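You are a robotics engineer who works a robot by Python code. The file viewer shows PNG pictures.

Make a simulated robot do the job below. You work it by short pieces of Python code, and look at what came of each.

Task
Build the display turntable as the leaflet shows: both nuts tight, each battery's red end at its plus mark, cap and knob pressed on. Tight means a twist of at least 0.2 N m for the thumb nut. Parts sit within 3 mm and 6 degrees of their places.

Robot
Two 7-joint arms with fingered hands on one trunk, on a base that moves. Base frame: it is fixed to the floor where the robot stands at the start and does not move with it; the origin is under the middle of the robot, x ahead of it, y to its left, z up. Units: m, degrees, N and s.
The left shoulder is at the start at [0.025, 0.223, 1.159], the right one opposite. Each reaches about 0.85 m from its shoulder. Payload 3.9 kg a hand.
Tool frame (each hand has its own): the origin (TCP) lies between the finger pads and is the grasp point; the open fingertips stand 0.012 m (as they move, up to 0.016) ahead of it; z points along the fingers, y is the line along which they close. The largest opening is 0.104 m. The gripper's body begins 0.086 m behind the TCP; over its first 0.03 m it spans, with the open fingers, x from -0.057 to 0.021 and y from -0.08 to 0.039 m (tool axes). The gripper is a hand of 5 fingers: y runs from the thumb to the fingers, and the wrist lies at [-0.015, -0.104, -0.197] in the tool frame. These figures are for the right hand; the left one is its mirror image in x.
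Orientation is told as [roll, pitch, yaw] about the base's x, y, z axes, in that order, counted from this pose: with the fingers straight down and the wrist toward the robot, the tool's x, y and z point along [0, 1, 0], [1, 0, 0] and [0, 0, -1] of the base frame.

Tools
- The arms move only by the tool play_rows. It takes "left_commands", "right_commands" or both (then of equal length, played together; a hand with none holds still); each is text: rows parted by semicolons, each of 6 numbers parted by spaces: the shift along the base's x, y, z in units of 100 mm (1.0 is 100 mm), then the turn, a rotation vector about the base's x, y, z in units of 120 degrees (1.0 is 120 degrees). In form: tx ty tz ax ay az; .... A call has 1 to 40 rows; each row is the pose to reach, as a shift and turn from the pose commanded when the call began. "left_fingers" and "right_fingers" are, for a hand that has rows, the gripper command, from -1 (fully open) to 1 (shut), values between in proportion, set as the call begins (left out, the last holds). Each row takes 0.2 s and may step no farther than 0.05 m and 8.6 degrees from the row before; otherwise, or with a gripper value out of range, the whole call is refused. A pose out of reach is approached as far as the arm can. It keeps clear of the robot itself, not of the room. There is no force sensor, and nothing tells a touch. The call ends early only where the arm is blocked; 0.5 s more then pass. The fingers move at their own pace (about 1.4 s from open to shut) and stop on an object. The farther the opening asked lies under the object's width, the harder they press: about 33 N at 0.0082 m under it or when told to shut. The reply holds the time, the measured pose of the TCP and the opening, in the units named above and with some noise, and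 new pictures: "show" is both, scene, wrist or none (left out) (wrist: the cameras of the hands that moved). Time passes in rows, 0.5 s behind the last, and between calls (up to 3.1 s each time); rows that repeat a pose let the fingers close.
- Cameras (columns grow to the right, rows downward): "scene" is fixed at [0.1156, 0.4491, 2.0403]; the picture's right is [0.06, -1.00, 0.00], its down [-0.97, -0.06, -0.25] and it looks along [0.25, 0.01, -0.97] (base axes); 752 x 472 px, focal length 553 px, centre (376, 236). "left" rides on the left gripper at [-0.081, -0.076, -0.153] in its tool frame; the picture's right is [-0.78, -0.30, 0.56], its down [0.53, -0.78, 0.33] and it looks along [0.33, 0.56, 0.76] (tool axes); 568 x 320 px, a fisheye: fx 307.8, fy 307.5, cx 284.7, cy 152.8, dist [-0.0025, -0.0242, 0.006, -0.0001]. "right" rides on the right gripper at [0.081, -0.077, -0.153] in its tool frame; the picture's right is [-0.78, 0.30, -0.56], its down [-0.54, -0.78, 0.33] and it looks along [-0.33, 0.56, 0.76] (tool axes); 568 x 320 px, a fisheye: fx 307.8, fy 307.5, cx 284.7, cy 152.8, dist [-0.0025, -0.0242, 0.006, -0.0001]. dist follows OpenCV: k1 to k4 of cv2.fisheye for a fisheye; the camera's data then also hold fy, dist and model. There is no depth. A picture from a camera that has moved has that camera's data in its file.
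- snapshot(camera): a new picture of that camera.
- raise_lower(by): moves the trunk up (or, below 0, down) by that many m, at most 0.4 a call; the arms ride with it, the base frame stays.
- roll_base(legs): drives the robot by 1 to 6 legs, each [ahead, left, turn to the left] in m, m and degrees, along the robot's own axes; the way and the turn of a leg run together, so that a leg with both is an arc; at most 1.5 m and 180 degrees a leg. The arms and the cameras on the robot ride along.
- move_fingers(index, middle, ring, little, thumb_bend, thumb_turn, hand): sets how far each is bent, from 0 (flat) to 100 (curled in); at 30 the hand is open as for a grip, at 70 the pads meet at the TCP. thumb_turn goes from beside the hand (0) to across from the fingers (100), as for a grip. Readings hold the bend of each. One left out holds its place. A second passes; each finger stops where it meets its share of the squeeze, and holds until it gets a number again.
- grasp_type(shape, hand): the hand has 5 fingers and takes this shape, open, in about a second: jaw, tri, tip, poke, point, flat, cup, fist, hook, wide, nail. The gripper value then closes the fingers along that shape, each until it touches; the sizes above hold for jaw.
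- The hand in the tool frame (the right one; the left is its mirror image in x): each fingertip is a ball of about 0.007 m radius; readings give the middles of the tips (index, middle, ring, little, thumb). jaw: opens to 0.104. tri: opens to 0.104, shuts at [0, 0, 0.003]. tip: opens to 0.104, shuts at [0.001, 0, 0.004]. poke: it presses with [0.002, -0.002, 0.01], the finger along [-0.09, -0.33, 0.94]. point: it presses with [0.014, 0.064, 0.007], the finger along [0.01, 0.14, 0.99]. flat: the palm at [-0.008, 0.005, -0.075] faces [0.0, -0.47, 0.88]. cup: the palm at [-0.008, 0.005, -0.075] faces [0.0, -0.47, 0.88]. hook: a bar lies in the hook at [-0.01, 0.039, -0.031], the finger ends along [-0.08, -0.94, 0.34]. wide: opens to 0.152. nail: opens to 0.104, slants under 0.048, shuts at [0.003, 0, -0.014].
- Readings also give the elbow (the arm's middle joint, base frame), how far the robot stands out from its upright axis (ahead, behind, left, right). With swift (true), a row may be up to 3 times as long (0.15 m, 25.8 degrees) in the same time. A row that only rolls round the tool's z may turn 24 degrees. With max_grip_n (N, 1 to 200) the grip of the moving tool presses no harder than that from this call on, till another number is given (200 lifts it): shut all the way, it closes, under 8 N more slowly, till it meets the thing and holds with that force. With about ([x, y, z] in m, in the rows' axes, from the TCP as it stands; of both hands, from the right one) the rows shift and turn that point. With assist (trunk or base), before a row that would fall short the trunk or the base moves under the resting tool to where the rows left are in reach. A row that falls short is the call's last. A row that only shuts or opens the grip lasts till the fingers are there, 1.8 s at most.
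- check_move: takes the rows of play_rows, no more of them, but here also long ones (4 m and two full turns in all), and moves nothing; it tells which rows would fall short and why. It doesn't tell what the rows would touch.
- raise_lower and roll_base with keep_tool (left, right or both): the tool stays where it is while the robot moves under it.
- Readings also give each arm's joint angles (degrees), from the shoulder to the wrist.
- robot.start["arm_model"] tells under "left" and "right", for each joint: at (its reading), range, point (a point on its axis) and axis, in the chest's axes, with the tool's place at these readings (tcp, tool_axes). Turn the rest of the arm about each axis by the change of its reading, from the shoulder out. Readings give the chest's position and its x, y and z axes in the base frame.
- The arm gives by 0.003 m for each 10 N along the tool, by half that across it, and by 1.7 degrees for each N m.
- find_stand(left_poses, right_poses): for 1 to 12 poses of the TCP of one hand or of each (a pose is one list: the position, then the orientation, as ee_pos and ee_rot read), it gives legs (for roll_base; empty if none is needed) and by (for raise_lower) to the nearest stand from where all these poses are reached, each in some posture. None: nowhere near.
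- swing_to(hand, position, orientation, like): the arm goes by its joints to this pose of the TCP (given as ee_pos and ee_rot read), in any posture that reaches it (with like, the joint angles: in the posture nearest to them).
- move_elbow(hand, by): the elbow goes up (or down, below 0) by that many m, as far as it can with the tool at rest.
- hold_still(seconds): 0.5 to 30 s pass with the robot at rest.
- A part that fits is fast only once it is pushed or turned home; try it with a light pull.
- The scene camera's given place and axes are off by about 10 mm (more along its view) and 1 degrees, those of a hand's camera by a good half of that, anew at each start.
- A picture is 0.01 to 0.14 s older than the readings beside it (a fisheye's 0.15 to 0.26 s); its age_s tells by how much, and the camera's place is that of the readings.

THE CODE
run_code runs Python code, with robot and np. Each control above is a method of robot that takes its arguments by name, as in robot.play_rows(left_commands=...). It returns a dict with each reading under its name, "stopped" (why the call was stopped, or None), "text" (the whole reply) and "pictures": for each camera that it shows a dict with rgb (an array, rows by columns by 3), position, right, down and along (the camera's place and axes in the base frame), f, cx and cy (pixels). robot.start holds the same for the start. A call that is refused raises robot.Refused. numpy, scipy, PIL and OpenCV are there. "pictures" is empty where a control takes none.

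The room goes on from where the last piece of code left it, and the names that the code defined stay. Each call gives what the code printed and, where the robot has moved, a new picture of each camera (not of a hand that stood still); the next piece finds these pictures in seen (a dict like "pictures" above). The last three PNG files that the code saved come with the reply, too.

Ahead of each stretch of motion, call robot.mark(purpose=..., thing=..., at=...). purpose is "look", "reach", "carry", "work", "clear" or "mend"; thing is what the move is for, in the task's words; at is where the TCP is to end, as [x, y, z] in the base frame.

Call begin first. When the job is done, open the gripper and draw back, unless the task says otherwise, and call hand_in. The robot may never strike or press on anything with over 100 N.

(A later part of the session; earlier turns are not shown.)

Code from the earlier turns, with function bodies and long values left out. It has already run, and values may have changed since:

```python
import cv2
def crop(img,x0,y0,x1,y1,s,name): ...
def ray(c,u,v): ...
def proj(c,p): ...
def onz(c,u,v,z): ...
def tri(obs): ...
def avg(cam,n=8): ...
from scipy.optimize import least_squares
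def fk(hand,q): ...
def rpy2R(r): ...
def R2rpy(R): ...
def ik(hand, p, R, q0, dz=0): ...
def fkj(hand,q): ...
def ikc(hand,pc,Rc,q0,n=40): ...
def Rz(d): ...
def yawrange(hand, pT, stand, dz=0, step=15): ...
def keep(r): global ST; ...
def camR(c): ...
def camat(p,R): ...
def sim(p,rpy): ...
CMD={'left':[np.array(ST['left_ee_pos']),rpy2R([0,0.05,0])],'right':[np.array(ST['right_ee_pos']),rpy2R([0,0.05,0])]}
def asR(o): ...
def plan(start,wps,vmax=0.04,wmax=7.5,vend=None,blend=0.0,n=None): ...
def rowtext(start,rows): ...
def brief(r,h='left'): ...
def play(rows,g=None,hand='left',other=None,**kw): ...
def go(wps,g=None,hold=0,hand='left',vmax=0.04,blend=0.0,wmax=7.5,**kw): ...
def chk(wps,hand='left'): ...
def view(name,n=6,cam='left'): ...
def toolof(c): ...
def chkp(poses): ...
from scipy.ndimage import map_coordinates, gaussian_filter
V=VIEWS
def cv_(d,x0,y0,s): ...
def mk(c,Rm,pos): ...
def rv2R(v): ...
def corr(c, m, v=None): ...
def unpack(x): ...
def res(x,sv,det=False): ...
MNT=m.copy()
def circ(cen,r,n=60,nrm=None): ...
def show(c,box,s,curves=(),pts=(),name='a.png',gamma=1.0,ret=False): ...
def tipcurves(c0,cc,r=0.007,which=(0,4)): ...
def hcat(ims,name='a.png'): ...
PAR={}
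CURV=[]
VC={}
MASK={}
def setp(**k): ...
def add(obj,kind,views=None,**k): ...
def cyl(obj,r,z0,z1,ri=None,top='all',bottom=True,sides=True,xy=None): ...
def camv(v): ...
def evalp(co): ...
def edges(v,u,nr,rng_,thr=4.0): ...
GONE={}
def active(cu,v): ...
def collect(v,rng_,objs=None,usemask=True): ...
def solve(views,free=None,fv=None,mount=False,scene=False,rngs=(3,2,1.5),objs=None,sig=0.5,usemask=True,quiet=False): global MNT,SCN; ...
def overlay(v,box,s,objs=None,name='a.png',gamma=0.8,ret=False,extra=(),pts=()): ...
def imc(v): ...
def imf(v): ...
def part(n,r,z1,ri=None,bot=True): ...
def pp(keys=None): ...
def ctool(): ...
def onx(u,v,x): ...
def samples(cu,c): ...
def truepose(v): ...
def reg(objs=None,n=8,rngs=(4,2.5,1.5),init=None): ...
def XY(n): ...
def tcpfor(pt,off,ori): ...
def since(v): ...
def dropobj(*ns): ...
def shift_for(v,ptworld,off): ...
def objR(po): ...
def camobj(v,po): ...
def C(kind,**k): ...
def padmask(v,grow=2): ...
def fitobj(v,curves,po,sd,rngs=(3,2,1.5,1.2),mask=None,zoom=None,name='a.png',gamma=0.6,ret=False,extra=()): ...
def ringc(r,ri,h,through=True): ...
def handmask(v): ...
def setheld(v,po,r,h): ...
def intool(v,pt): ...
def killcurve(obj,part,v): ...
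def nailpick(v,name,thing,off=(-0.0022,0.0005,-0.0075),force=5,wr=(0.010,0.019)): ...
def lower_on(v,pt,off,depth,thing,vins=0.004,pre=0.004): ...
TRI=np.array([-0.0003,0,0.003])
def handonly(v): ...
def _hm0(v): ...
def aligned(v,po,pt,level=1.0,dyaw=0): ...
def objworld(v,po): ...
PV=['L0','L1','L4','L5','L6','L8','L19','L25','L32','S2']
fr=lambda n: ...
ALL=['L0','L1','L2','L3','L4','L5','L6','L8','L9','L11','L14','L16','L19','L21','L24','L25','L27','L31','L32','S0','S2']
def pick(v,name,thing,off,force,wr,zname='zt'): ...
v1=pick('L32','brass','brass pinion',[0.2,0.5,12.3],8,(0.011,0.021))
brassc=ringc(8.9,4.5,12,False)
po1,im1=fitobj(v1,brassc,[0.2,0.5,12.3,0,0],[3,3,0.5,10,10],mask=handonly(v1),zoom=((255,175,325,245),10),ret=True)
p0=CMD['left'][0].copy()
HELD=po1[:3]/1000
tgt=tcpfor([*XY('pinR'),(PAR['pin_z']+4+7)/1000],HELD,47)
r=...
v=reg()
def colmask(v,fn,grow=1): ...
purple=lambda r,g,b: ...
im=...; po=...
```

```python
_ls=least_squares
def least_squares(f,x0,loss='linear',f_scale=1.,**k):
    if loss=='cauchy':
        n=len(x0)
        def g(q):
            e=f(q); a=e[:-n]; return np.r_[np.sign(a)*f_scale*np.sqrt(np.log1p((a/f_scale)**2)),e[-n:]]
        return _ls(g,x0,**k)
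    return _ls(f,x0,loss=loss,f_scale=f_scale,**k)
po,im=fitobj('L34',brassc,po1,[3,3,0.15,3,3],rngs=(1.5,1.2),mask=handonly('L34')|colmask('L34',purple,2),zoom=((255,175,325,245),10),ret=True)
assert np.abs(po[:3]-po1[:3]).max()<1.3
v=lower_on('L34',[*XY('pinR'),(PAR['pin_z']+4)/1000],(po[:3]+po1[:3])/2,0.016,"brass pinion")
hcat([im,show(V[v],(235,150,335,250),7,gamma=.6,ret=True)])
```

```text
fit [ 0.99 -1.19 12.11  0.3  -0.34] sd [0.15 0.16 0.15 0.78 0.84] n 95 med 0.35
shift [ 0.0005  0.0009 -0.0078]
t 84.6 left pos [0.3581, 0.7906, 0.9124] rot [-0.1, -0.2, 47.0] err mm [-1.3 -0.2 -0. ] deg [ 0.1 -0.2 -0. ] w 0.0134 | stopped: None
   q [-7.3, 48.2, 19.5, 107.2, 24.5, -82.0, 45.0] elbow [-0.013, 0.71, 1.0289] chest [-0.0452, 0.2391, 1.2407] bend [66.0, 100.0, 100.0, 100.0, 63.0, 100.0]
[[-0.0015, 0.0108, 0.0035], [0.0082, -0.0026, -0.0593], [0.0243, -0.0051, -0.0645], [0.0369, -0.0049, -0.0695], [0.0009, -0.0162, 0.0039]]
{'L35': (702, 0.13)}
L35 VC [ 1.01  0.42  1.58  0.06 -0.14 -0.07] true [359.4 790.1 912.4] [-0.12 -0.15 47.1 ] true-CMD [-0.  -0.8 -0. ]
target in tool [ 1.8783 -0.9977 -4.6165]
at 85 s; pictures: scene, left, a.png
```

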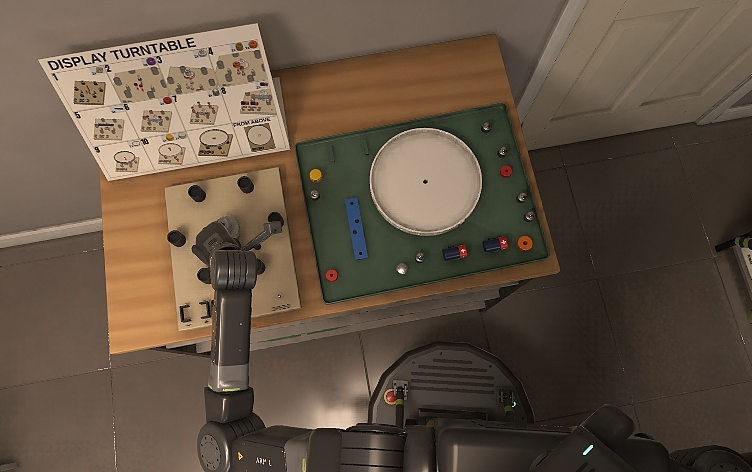

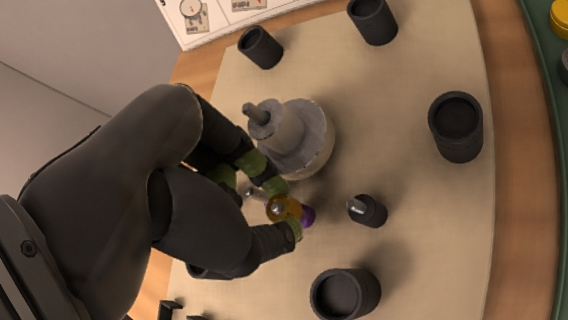

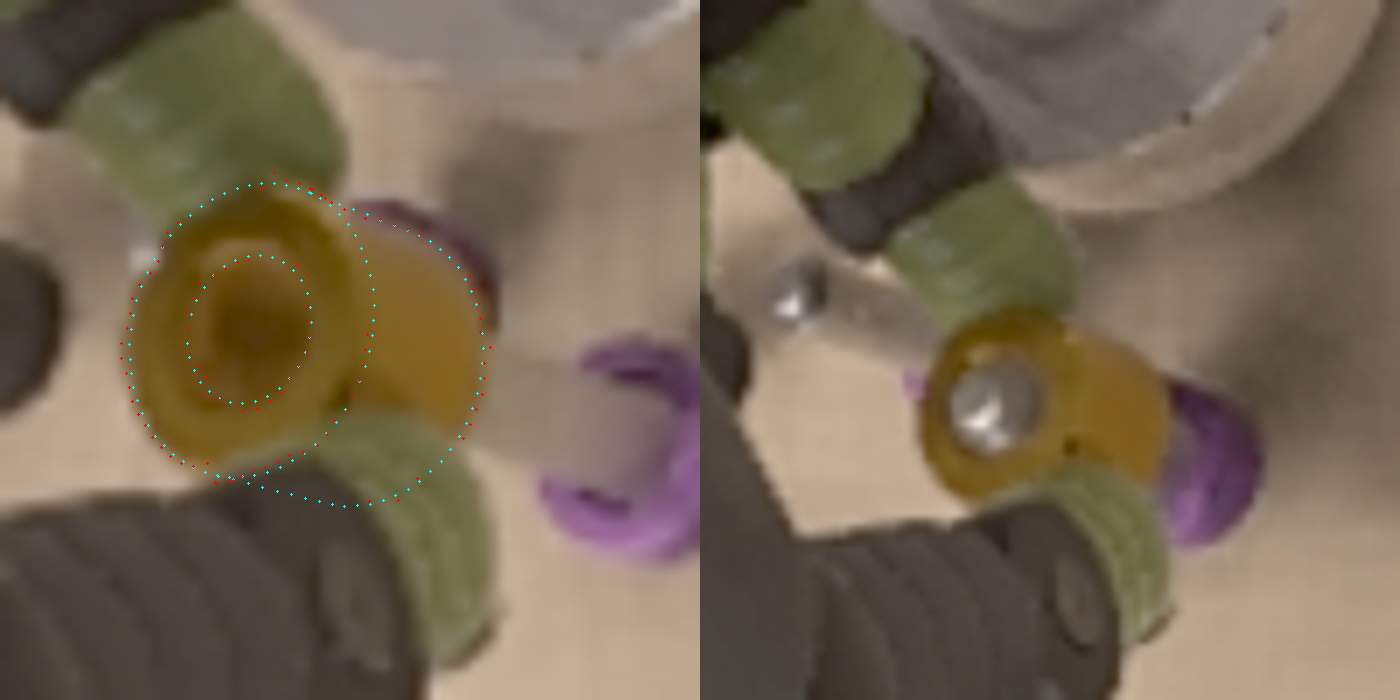

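```python
robot.mark(purpose="clear",thing="brass pinion",at=(CMD['left'][0]+[0,0,0.06]).round(3).tolist())
r=play([tuple(CMD['left'])],g=0.5)
v=reg(); im1=show(V[v],(235,150,335,250),6,gamma=.6,ret=True)
for cu in CURV:
    if cu['obj']=='pinR' and cu['kind']=='sides': cu['views']=[x for x in cu['views'] if int(x[1:])<35]
p0=CMD['left'][0].copy()
TIP=np.array([0.0005,0,0.0035])
tgt=tcpfor([*XY('orange'),0.896],TIP,-30)
robot.mark(purpose="reach",thing="orange wheel",at=tgt.round(3).tolist())
wps=[(p0+[0,0,0.05],None,0.03),(p0+[0.02,-0.08,0.062],40),([0.44,0.45,0.965],-5),(tgt+[0.005,0.03,0.04],-30),(tgt+[0,0,0.012],-30,0.025),(tgt,-30,0.008)]
chk(wps)
rows=plan(CMD['left'],wps); rows+=[rows[-1]]
r=play(rows[:4]); r=play(rows[4:],g=0.12) if False else r
```

```text
t 86.4 left pos [0.358, 0.7905, 0.9129] rot [-0.1, -0.2, 47.0] err mm [-1.4 -0.3  0.5] deg [ 0.1 -0.2 -0. ] w 0.0264 | stopped: None
   q [-7.3, 48.2, 19.6, 107.2, 24.5, -82.1, 45.1] elbow [-0.013, 0.71, 1.0289] chest [-0.0452, 0.2389, 1.2408] bend [60.0, 93.0, 96.0, 97.0, 60.0, 100.0]
{'L36': (732, 0.14)}
L36 VC [ 1.34  0.84  0.73  0.05 -0.12 -0.08] true [359.6 790.2 912.2] [-0.1  -0.18 47.11] true-CMD [ 0.1 -0.6 -0.3]
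22 ['every row is in reach', 'left fingertips at the last pose, as now bent (base frame): [[0.432, 0.152, 0.896], [0.415, 0.171, 0.947], [0.422, 0.186, 0.956], [0.425, 0.197, 0.963], [0.396, 0.172, 0.897]]']
t 88.0 left pos [0.3714, 0.7331, 0.974] rot [0.0, 0.1, 42.1] err mm [-2.5  0.2  3. ] deg [-0.1  0.1  0.2] w 0.0265 | stopped: None
   q [0.2, 52.1, 14.7, 116.8, 29.1, -93.6, 47.9] elbow [0.0139, 0.7263, 1.0442] chest [-0.045, 0.2391, 1.2402] bend [59.0, 93.0, 95.0, 96.0, 60.0, 100.0]
at 88 s; pictures: scene, left
```

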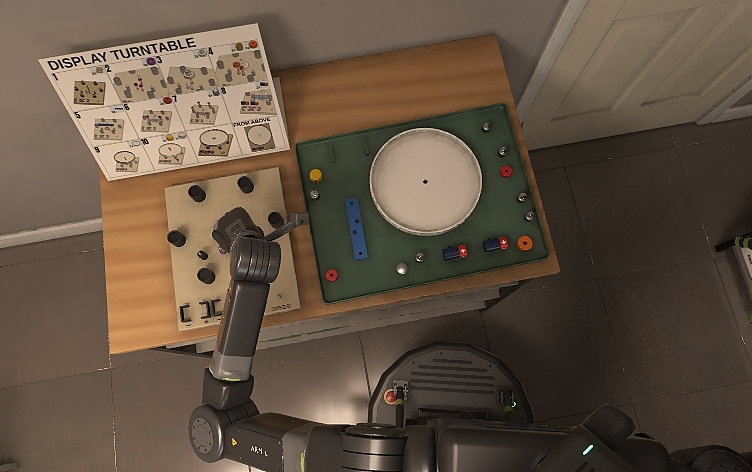

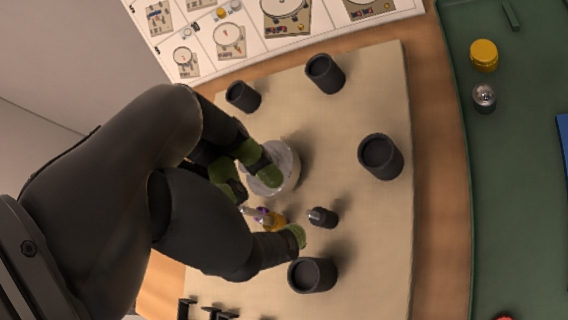

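```python
wps=[([0.44,0.45,0.968],-5),(tgt+[0.005,0.03,0.04],-30),(tgt+[0,0,0.012],-30,0.025),(tgt,-30,0.008)]
r=go(wps,g=0.12,hold=1); print(r['left_fingertips'])
v=reg(); print('orange bottom in tool',intool(v,[*XY('orange'),PAR['zt']/1000]))
overlay(v,(200,60,480,320),4.5,gamma=0.8)
V['S5']=avg('scene',8); hcat([im1,show(V['S5'],(195,200,275,280),8,ret=True)],'b.png')
```

```text
t 92.8 left pos [0.4142, 0.1633, 0.9] rot [-0.2, 0.0, -29.7] err mm [-0.3  0.8  0.5] deg [-0.2  0.1  0.3] w 0.0445 | stopped: None
   q [37.9, 6.8, -56.2, 101.4, 17.0, -83.2, 32.9] elbow [0.2043, 0.4851, 0.9883] chest [-0.0432, 0.2358, 1.2402] bend [52.0, 93.0, 95.0, 96.0, 54.0, 100.0]
[[0.0006, 0.0289, 0.0038], [0.0081, -0.0049, -0.0477], [0.0242, -0.0071, -0.0554], [0.0365, -0.0095, -0.0624], [-0.0002, -0.0298, 0.0023]]
{'L37': (159, 0.3)}
L37 VC [-0.53  0.24 -1.51  0.09 -0.01 -0.02] true [413.6 163.4 896.7] [ -0.02   0.19 -29.89] true-CMD [-0.9  0.8 -2.8]
orange bottom in tool [ 0.2416  1.2916 32.7479]
at 93 s; pictures: scene, left, a.png, b.png
```

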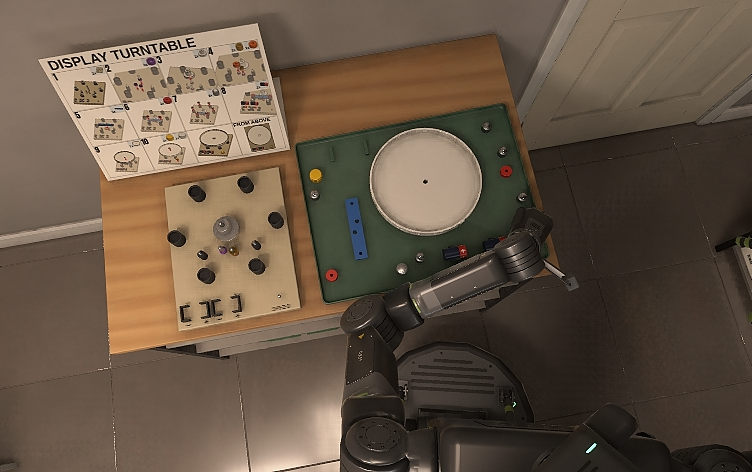

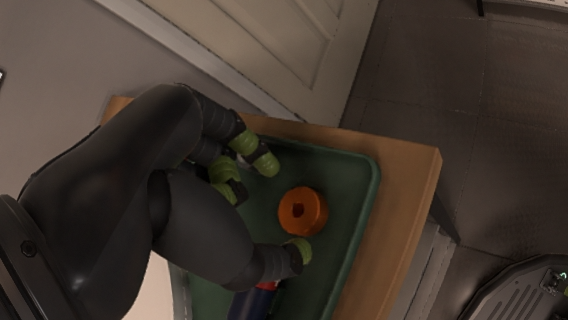

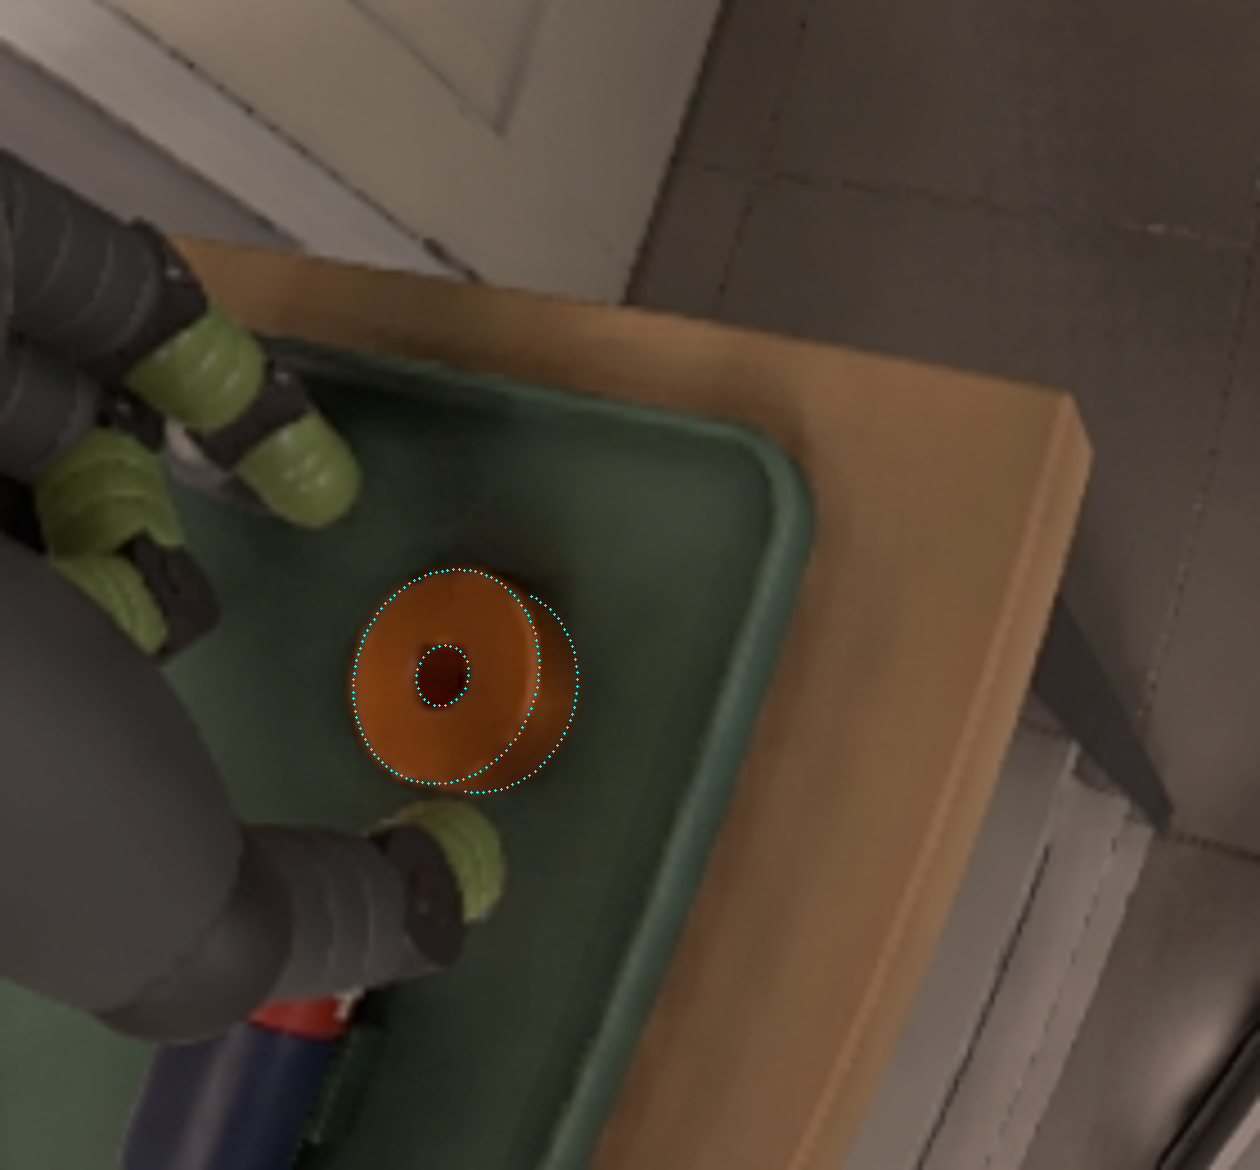

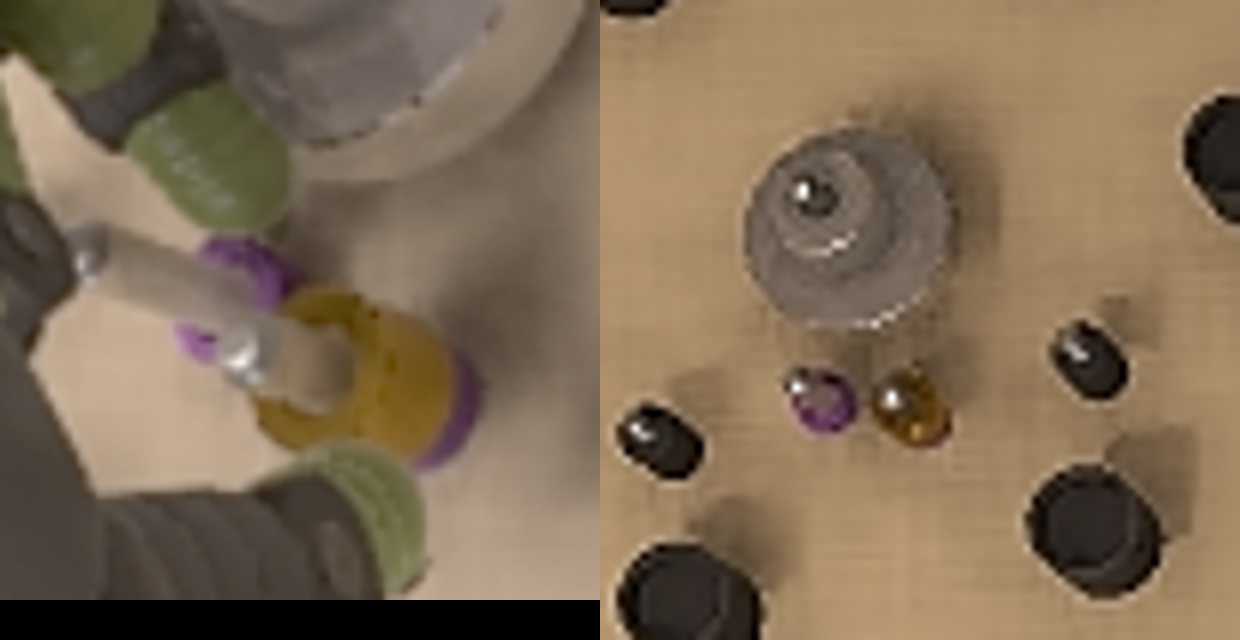

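```python
solve(['L37'],free=['or_r','or_ri','or_z','orange_x','orange_y'],rngs=(2,1.5)); pp(['or']); print(VC['L37'],intool('L37',[*XY('orange'),PAR['zt']/1000]))
v1=pick('L37','orange','orange wheel',[0.3,0.0,12.5],10,(0.025,0.035))
orc=ringc(PAR['or_r'],4.5,12,False)
po1,im1=fitobj(v1,orc,[0.3,0,12.5,0,0],[3,3,0.7,3,3],mask=handonly(v1),zoom=((245,165,335,255),7.5),ret=True)
p0=CMD['left'][0].copy()
HELD=po1[:3]/1000
tgt=tcpfor([*XY('pinL'),(PAR['pin_z']+4+7)/1000],HELD,44); print(tgt)
robot.mark(purpose="carry",thing="orange wheel",at=tgt.round(3).tolist())
wps=[(p0+[0,0,0.025],None,0.012),(p0+[0.005,0.03,0.085],-28),([0.425,0.48,0.975],0),(tgt+[-0.004,-0.06,0.038],44),(tgt+[0,0,0.03],44,0.03),(tgt+[0,0,0.010],44,0.02),(tgt,44,0.006)]
chk(wps)
r=go(wps,hold=1); print(r['left_fingertips'])
v=reg()
po,im=fitobj(v,orc,po1,[3,3,0.3,10,10],mask=handonly(v)|colmask(v,purple,2),zoom=((245,165,335,255),7.5),ret=True)
hcat([im1,im],'b.png')
setheld(v,po,16,12); MASK[v]=handmask(v)|handonly(v); solve([v],free=[],rngs=(2,1.5))
print('pin top in tool',intool(v,[*XY('pinL'),(PAR['pin_z']+4)/1000]))
overlay(v,(200,80,420,320),5,gamma=0.7)
```

```text
{'L37': (163, 0.19)}
or_r=16.0 or_ri=4.6 or_z=876.0 orange_x=415.3 orange_y=162.6
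[-0.4312 -0.2857 -0.568  -0.0487  0.0149  0.0225] [ 0.6604  1.6216 33.6861]
shift [ 0.0015 -0.0005 -0.0212]
t 93.9 left pos [0.4166, 0.1618, 0.8785] rot [-0.2, -0.1, -29.8] err mm [ 0.6 -0.2  0.2] deg [-0.2  0.   0.2] w 0.0445 | stopped: None
   q [36.6, 6.8, -57.0, 98.7, 15.8, -79.8, 32.6] elbow [0.2008, 0.4827, 0.9825] chest [-0.0432, 0.2358, 1.2402] bend [52.0, 93.0, 95.0, 96.0, 54.0, 100.0]
t 95.5 left pos [0.4165, 0.1617, 0.8785] rot [-0.2, -0.1, -29.7] err mm [ 0.5 -0.3  0.2] deg [-0.2  0.   0.3] w 0.0263 | stopped: None
   q [36.6, 6.8, -57.0, 98.7, 15.8, -79.8, 32.6] elbow [0.2008, 0.4827, 0.9825] chest [-0.0432, 0.2358, 1.2402] bend [60.0, 97.0, 99.0, 100.0, 60.0, 100.0]
[[0.0001, 0.0189, 0.0038], [0.0083, -0.0034, -0.053], [0.0247, -0.0071, -0.061], [0.036, -0.0086, -0.0667], [0.0007, -0.0221, 0.0023]]
{'L38': (30, 0.14)}
L38 VC [-0.21 -0.36 -0.56 -0.03  0.02 -0.  ] true [415.  162.1 876.9] [ -0.17   0.2  -29.77] true-CMD [-1.   0.1 -1.4]
orange in tool [ 0.6096  0.1129 12.9571]
fit [ 1.16 -0.01 12.93  0.01  0.52] sd [0.21 0.22 0.34 0.59 0.46] n 143 med 0.19
[0.3606 0.8153 0.9369]
25 ['every row is in reach', 'left fingertips at the last pose, as now bent (base frame): [[0.374, 0.828, 0.934], [0.353, 0.818, 0.991], [0.338, 0.828, 0.999], [0.33, 0.835, 1.005], [0.345, 0.799, 0.935]]']
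t 101.5 left pos [0.36, 0.8137, 0.9385] rot [-0.1, -0.3, 43.8] err mm [-0.6 -1.6  1.6] deg [ 0.1 -0.3 -0.2] w 0.0273 | stopped: None
   q [-14.6, 61.1, 21.0, 105.1, 36.3, -74.9, 48.5] elbow [-0.0247, 0.7544, 1.0909] chest [-0.0448, 0.2384, 1.2399] bend [60.0, 100.0, 100.0, 100.0, 59.0, 100.0]
[[0.0001, 0.0189, 0.0038], [0.0078, -0.0024, -0.0582], [0.0237, -0.0051, -0.0653], [0.0368, -0.0049, -0.0706], [0.0007, -0.0221, 0.0023]]
{'L39': (716, 0.14)}
L39 VC [ 0.3   1.2   1.01  0.03 -0.17  0.03] true [359.8 814.4 937.5] [-0.09 -0.24 43.86] true-CMD [-0.8 -0.9  0.5]
fit [ 1.2   0.07 13.16  1.31  0.07] sd [0.14 0.17 0.23 0.48 0.39] n 149 med 0.2
{'L39': (681, 0.14)}
pin top in tool [ 1.3001  1.0938 20.4494]
at 101 s; pictures: scene, left, b.png, a.png
```

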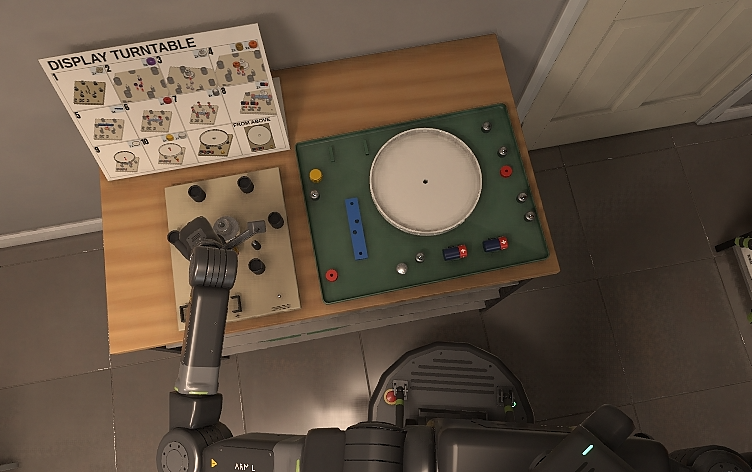

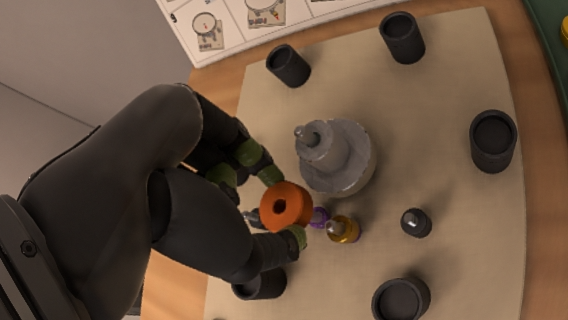

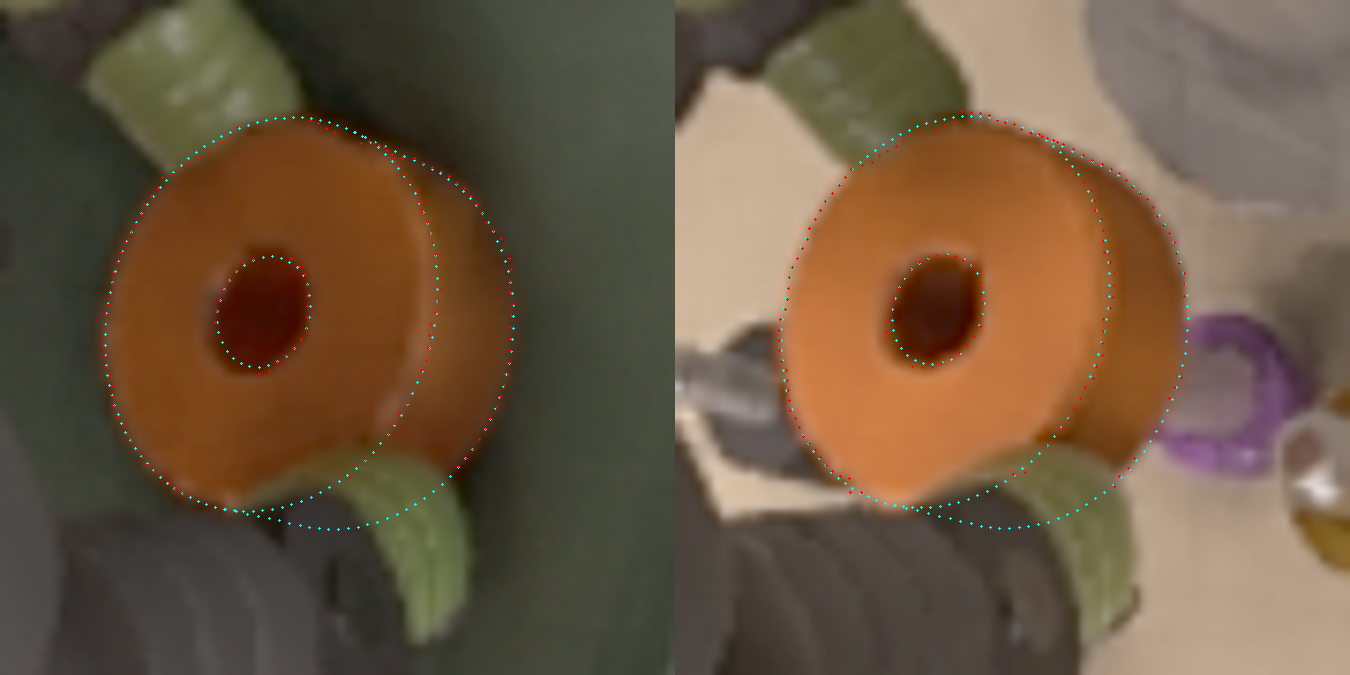

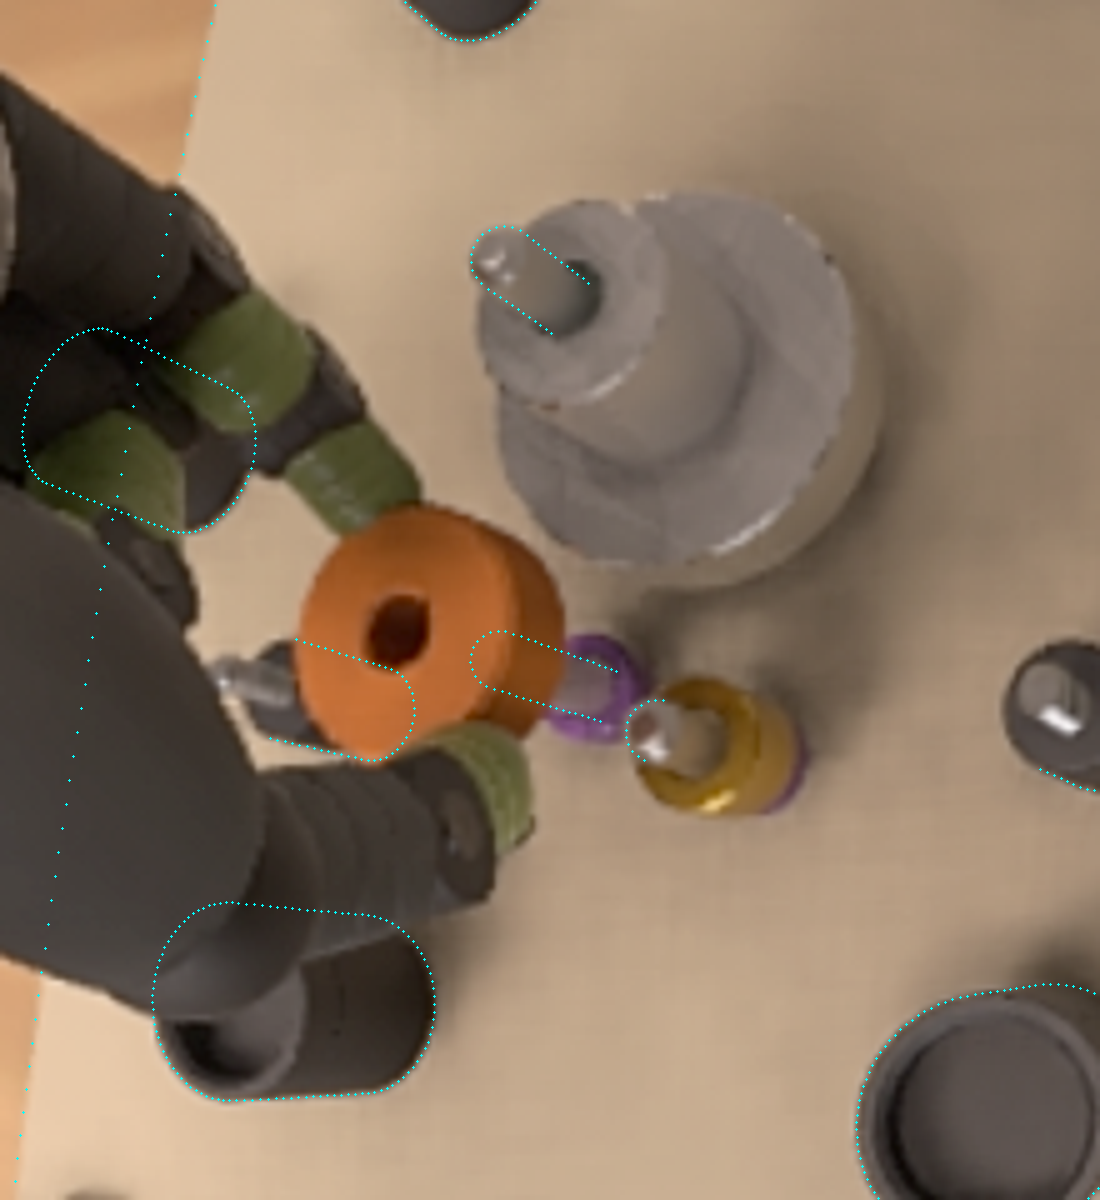

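```python
v=lower_on('L39',[*XY('pinL'),(PAR['pin_z']+4)/1000],po[:3],0.0215,"orange wheel")
po2,im=fitobj(v,orc,po,[3,3,1,10,10],mask=handonly(v)|colmask(v,purple,2),zoom=((245,165,335,255),7.5),ret=True)
print(objworld(v,po2))
hcat([im,show(V[v],(235,130,365,260),5,gamma=.6,ret=True)])
```

```text
shift [ 0.0007  0.0008 -0.0073]
t 103.5 left pos [0.3604, 0.8161, 0.909] rot [-0.1, -0.3, 43.8] err mm [-0.9  0.   0.8] deg [ 0.1 -0.3 -0.2] w 0.0273 | stopped: None
   q [-14.0, 59.0, 17.7, 102.5, 33.7, -71.3, 48.6] elbow [-0.0261, 0.7455, 1.0766] chest [-0.045, 0.2384, 1.2399] bend [60.0, 100.0, 100.0, 100.0, 59.0, 100.0]
[[0.0001, 0.0189, 0.0038], [0.0078, -0.0024, -0.0582], [0.0237, -0.0051, -0.0653], [0.0368, -0.0049, -0.0706], [0.0007, -0.0221, 0.0023]]
{'L40': (695, 0.15)}
L40 VC [-0.24 -0.18  1.49  0.13 -0.17  0.12] true [361.  814.5 909.5] [-0.21 -0.27 43.86] true-CMD [-0.3 -1.5  1.3]
target in tool [ 1.9723  0.2233 -7.5333]
fit [ 1.87  0.24 13.43  0.33  0.33] sd [0.25 0.28 0.43 0.58 0.48] n 151 med 0.29
(array([360.0041, 816.046 , 896.0549]), array([ 0.1258, -0.0397]))
at 104 s; pictures: scene, left, a.png
```

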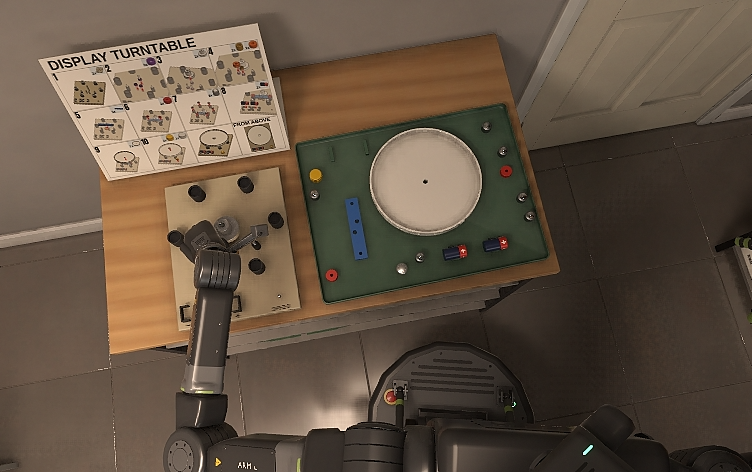

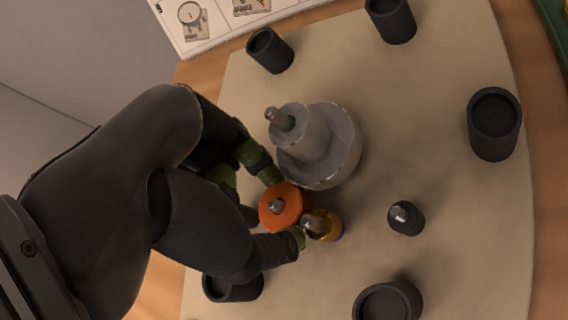

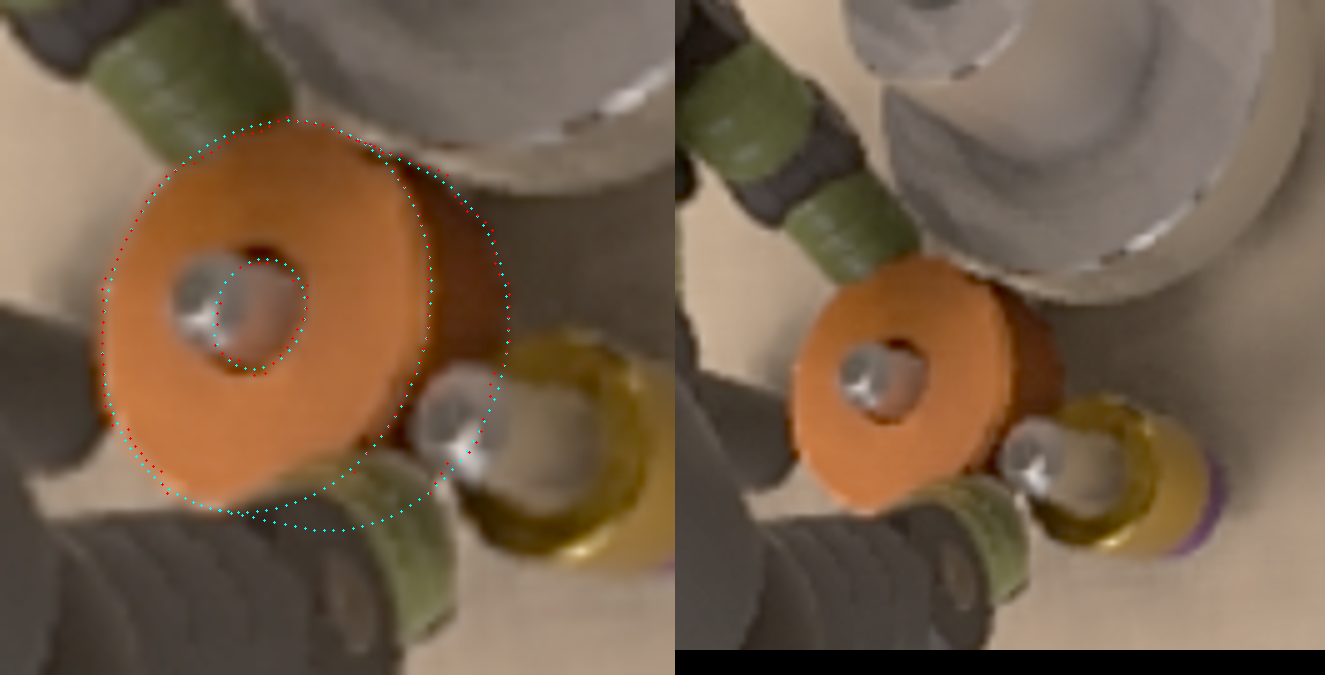

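```python
robot.mark(purpose="clear",thing="orange wheel",at=(CMD['left'][0]+[0,0,0.06]).round(3).tolist())
r=play([tuple(CMD['left'])],g=0.22)
for cu in CURV:
    if cu['obj']=='pinL' and cu['kind']=='sides': cu['views']=[x for x in cu['views'] if int(x[1:])<39]
v=reg()
setp(ot_z=900.3,bt_z=900.3,wt_z=900.3,ht_z=928.7)
later=since(v)
add('orT','circle',x='pinL_x',y='pinL_y',z='ot_z',r='or_r',part='all',views=[v]); add('brT','circle',x='pinR_x',y='pinR_y',z='bt_z',r='br_r',part='all',views=[v],sr=.7)
add('whT','circle',x='shaft_x',y='shaft_y',z='wt_z',r='wh_r',part='all',views=later,sr=.7); add('hubT','circle',x='shaft_x',y='shaft_y',z='ht_z',r='hub_r',part='all',views=later,sr=.7)
solve([v],free=['ot_z','bt_z','wt_z','ht_z'],rngs=(2,1.5)); pp(['ot_','bt_','wt_','ht_','zb'])
overlay(v,(235,90,435,270),6,gamma=0.7)
```

```text
t 105.1 left pos [0.3606, 0.8162, 0.9093] rot [-0.1, -0.3, 43.8] err mm [-0.7  0.1  1.1] deg [ 0.1 -0.3 -0.2] w 0.0439 | stopped: None
   q [-14.0, 59.0, 17.7, 102.6, 33.6, -71.3, 48.6] elbow [-0.0261, 0.7455, 1.0766] chest [-0.0449, 0.2384, 1.2399] bend [52.0, 93.0, 96.0, 97.0, 53.0, 100.0]
{'L41': (684, 0.15)}
L41 VC [-0.05  0.41 -0.23  0.12 -0.1   0.09] true [361.4 815.2 908. ] [-0.16 -0.24 43.87] true-CMD [ 0.1 -0.9 -0.1]
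{'L41': (908, 0.2)}
zb=881.8 ot_z=901.9 bt_z=900.5 wt_z=901.6 ht_z=929.4
at 105 s; pictures: scene, left, a.png
```

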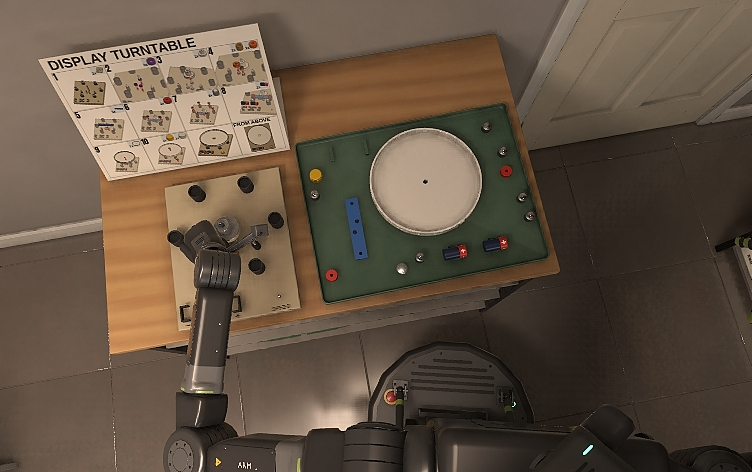

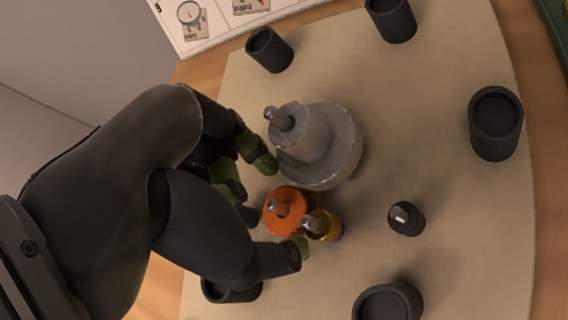

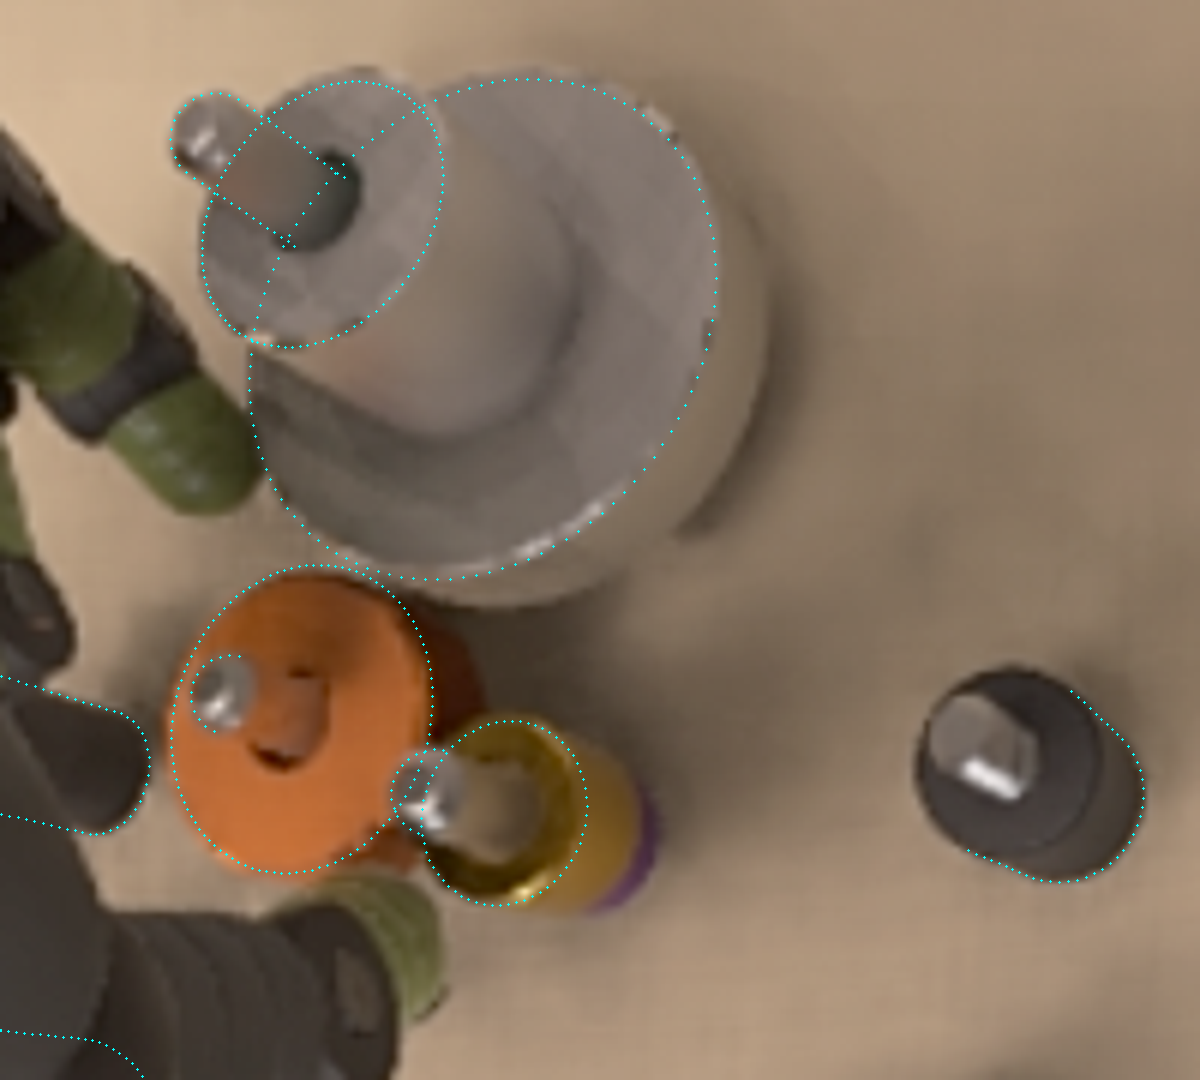

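```python
dropobj('orT','brT','whT','hubT')
setp(stud_r=3,stud_z=921)
for n in('postL','postR'):
    add(n+'T','circle',x=n+'_x',y=n+'_y',z='post_z',r='post_r',part='far',views=since('L1'))
    add(n+'T','circle',x=n+'_x',y=n+'_y',z='post_z',r='post_r',part='near',views=since('L1'),sr=.6,thr=1.5,w=.5)
    add(n+'S','sides',x=n+'_x',y=n+'_y',z0='post_z',z1='stud_z',r='stud_r',views=since('L1'),sr=.7); add(n+'S','circle',x=n+'_x',y=n+'_y',z='stud_z',r='stud_r',part='all',views=since('L1'),sr=.7,thr=2)
VS=['L3','L4','L11','L12','L16','L21','L27','L28','L34','L39','L41']
solve(['L12','L28'],free=[],rngs=(2,1.5))
solve(VS,free=['post_z','post_r','stud_z','stud_r','postL_x','postL_y','postR_x','postR_y'],fv=[],rngs=(2.5,2,1.5)); pp(['post','stud','pin'])
def around(v,pt,h=30,s=7,**k):
    u=proj(camv(v),pt); return overlay(v,(u[0]-h,u[1]-h,u[0]+h,u[1]+h),s,ret=True,**k)
hcat([around('L11',[*XY('postL'),.905],gamma=.6),around('L27',[*XY('postR'),.905],gamma=.6),around('L41',[*XY('postR'),.905],gamma=.6)])
Hs=np.array([XY(n) for n in('h1','h2','h3','h4')])*1000; Ps=np.array([XY(n) for n in('postL','pinL','pinR','postR')])*1000
def rigid(A,B):
    a=A-A.mean(0);b=B-B.mean(0); th=np.arctan2((a[:,0]*b[:,1]-a[:,1]*b[:,0]).sum(),(a*b).sum()); R=Rz(np.degrees(th))[:2,:2]
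    return np.degrees(th),(a@R.T-b).round(2)
print(rigid(Hs,Ps)); print(rigid(Hs[::-1],Ps))
Bc=np.array([XY(n) for n in('bc1','bc2','bc3','bc4')])*1000; bcen=Bc.mean(0); bd=(Bc[0]+Bc[1]-Bc[2]-Bc[3])/2; bang=np.degrees(np.arctan2(bd[1],bd[0])); print(bcen,bang,np.linalg.norm(bd),np.linalg.norm(Bc[0]-Bc[1]))
print((Hs-bcen)@Rz(bang)[:2,:2])
```

```text
{'L12': (866, 0.16), 'L28': (691, 0.18)}
{'L3': (1105, 0.13), 'L4': (1103, 0.15), 'L11': (899, 0.16), 'L12': (871, 0.16), 'L16': (897, 0.12), 'L21': (950, 0.15), 'L27': (750, 0.17), 'L28': (710, 0.18), 'L34': (826, 0.14), 'L39': (773, 0.14), 'L41': (774, 0.16)}
post_r=7.8 post_z=905.7 pin_r=3.9 pin_z=913.0 pinL_x=359.8 pinL_y=816.1 pinR_x=357.3 pinR_y=790.6 postL_x=345.2 postL_y=856.8 postR_x=373.6 postR_y=743.9 stud_r=3.0 stud_z=918.7
(np.float64(90.52297509310019), array([[ 0.02, -0.09],
       [ 0.01,  0.  ],
       [-0.03,  0.09],
       [ 0.  ,  0.  ]]))
(np.float64(-89.47726643245257), array([[-0.82,  2.98],
       [ 0.85, -3.07],
       [ 0.81, -2.99],
       [-0.84,  3.08]]))
[429.7279 533.1711] 13.565917470063832 140.4519403244674 28.2100251877795
[[ 58.1216   0.0379]
 [ 15.1857  -4.2312]
 [ -8.8638   4.3914]
 [-58.1742  -0.0078]]
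at 105 s; pictures: a.png
```

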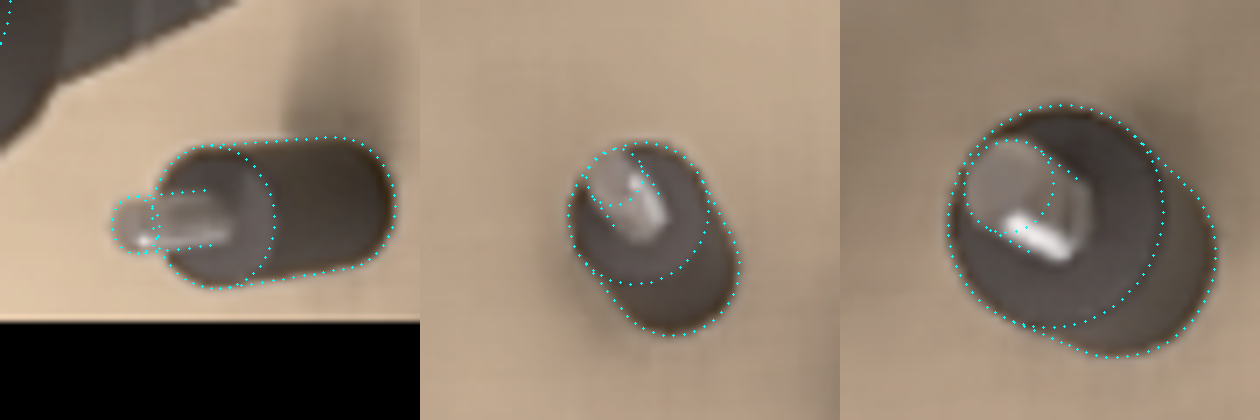

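```python
p0=CMD['left'][0].copy()
ub=np.array([np.cos(np.radians(bang)),np.sin(np.radians(bang))])
gp_=(bcen+28*ub)/1000; setp(barg_x=gp_[0]*1000,barg_y=gp_[1]*1000); ybar=bang-90
tgt=tcpfor([*gp_,0.889],TRI,ybar)
print(chkp([([0.40,0.70,0.975],5),(tgt+[0,0,0.05],ybar),(tgt-[0,0,0.02],ybar)]))
robot.mark(purpose="reach",thing="blue bridge",at=tgt.round(3).tolist())
r=go([(p0+[0,0,0.055],None,0.03),([0.40,0.70,0.975],5)])
r=keep(robot.grasp_type(shape='tri',hand='left'))
wps=[(tgt+[-0.005,0.015,0.05],ybar+8),(tgt+[0,0,0.012],ybar,0.025),(tgt,ybar,0.008)]
r=go(wps,g=0.16,hold=1); print(r['left_fingertips'])
v=reg(); print('bar grip in tool',intool(v,[*gp_,PAR['zt']/1000]))
overlay(v,(200,40,500,320),4.4,gamma=0.8)
```

```text
every row is in reach
t 107.4 left pos [0.3986, 0.7007, 0.9769] rot [-0.2, -0.1, 5.1] err mm [-1.4  0.7  1.9] deg [-0.2 -0.1  0.1] w 0.0414 | stopped: None
   q [-6.9, 69.4, 11.0, 110.6, 58.3, -65.3, 22.6] elbow [-0.0021, 0.768, 1.1296] chest [-0.0447, 0.2382, 1.2398] bend [54.0, 93.0, 95.0, 96.0, 53.0, 100.0]
t 112.5 left pos [0.4574, 0.5382, 0.8925] rot [-0.2, 0.2, -76.3] err mm [ 0.2 -1.6  0.5] deg [0.1 0.2 0.1] w 0.0431 | stopped: None
   q [35.9, 45.0, -27.2, 80.0, 85.3, -82.6, -64.4] elbow [0.1481, 0.6889, 1.0557] chest [-0.0442, 0.2382, 1.2408] bend [53.0, 53.0, 95.0, 96.0, 53.0, 100.0]
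[[-0.0083, 0.0293, 0.0036], [0.0091, 0.029, 0.0034], [0.0251, -0.0066, -0.055], [0.0355, -0.0083, -0.0618], [0.0002, -0.03, 0.0031]]
{'L42': (582, 0.15)}
L42 VC [0.69 0.77 0.29 0.16 0.13 0.01] true [456.7 538.5 892.1] [ -0.32   0.36 -76.16] true-CMD [-0.6 -1.3  0.1]
bar grip in tool [ 0.7351 -0.9858 28.2176]
at 113 s; pictures: scene, left, a.png
```

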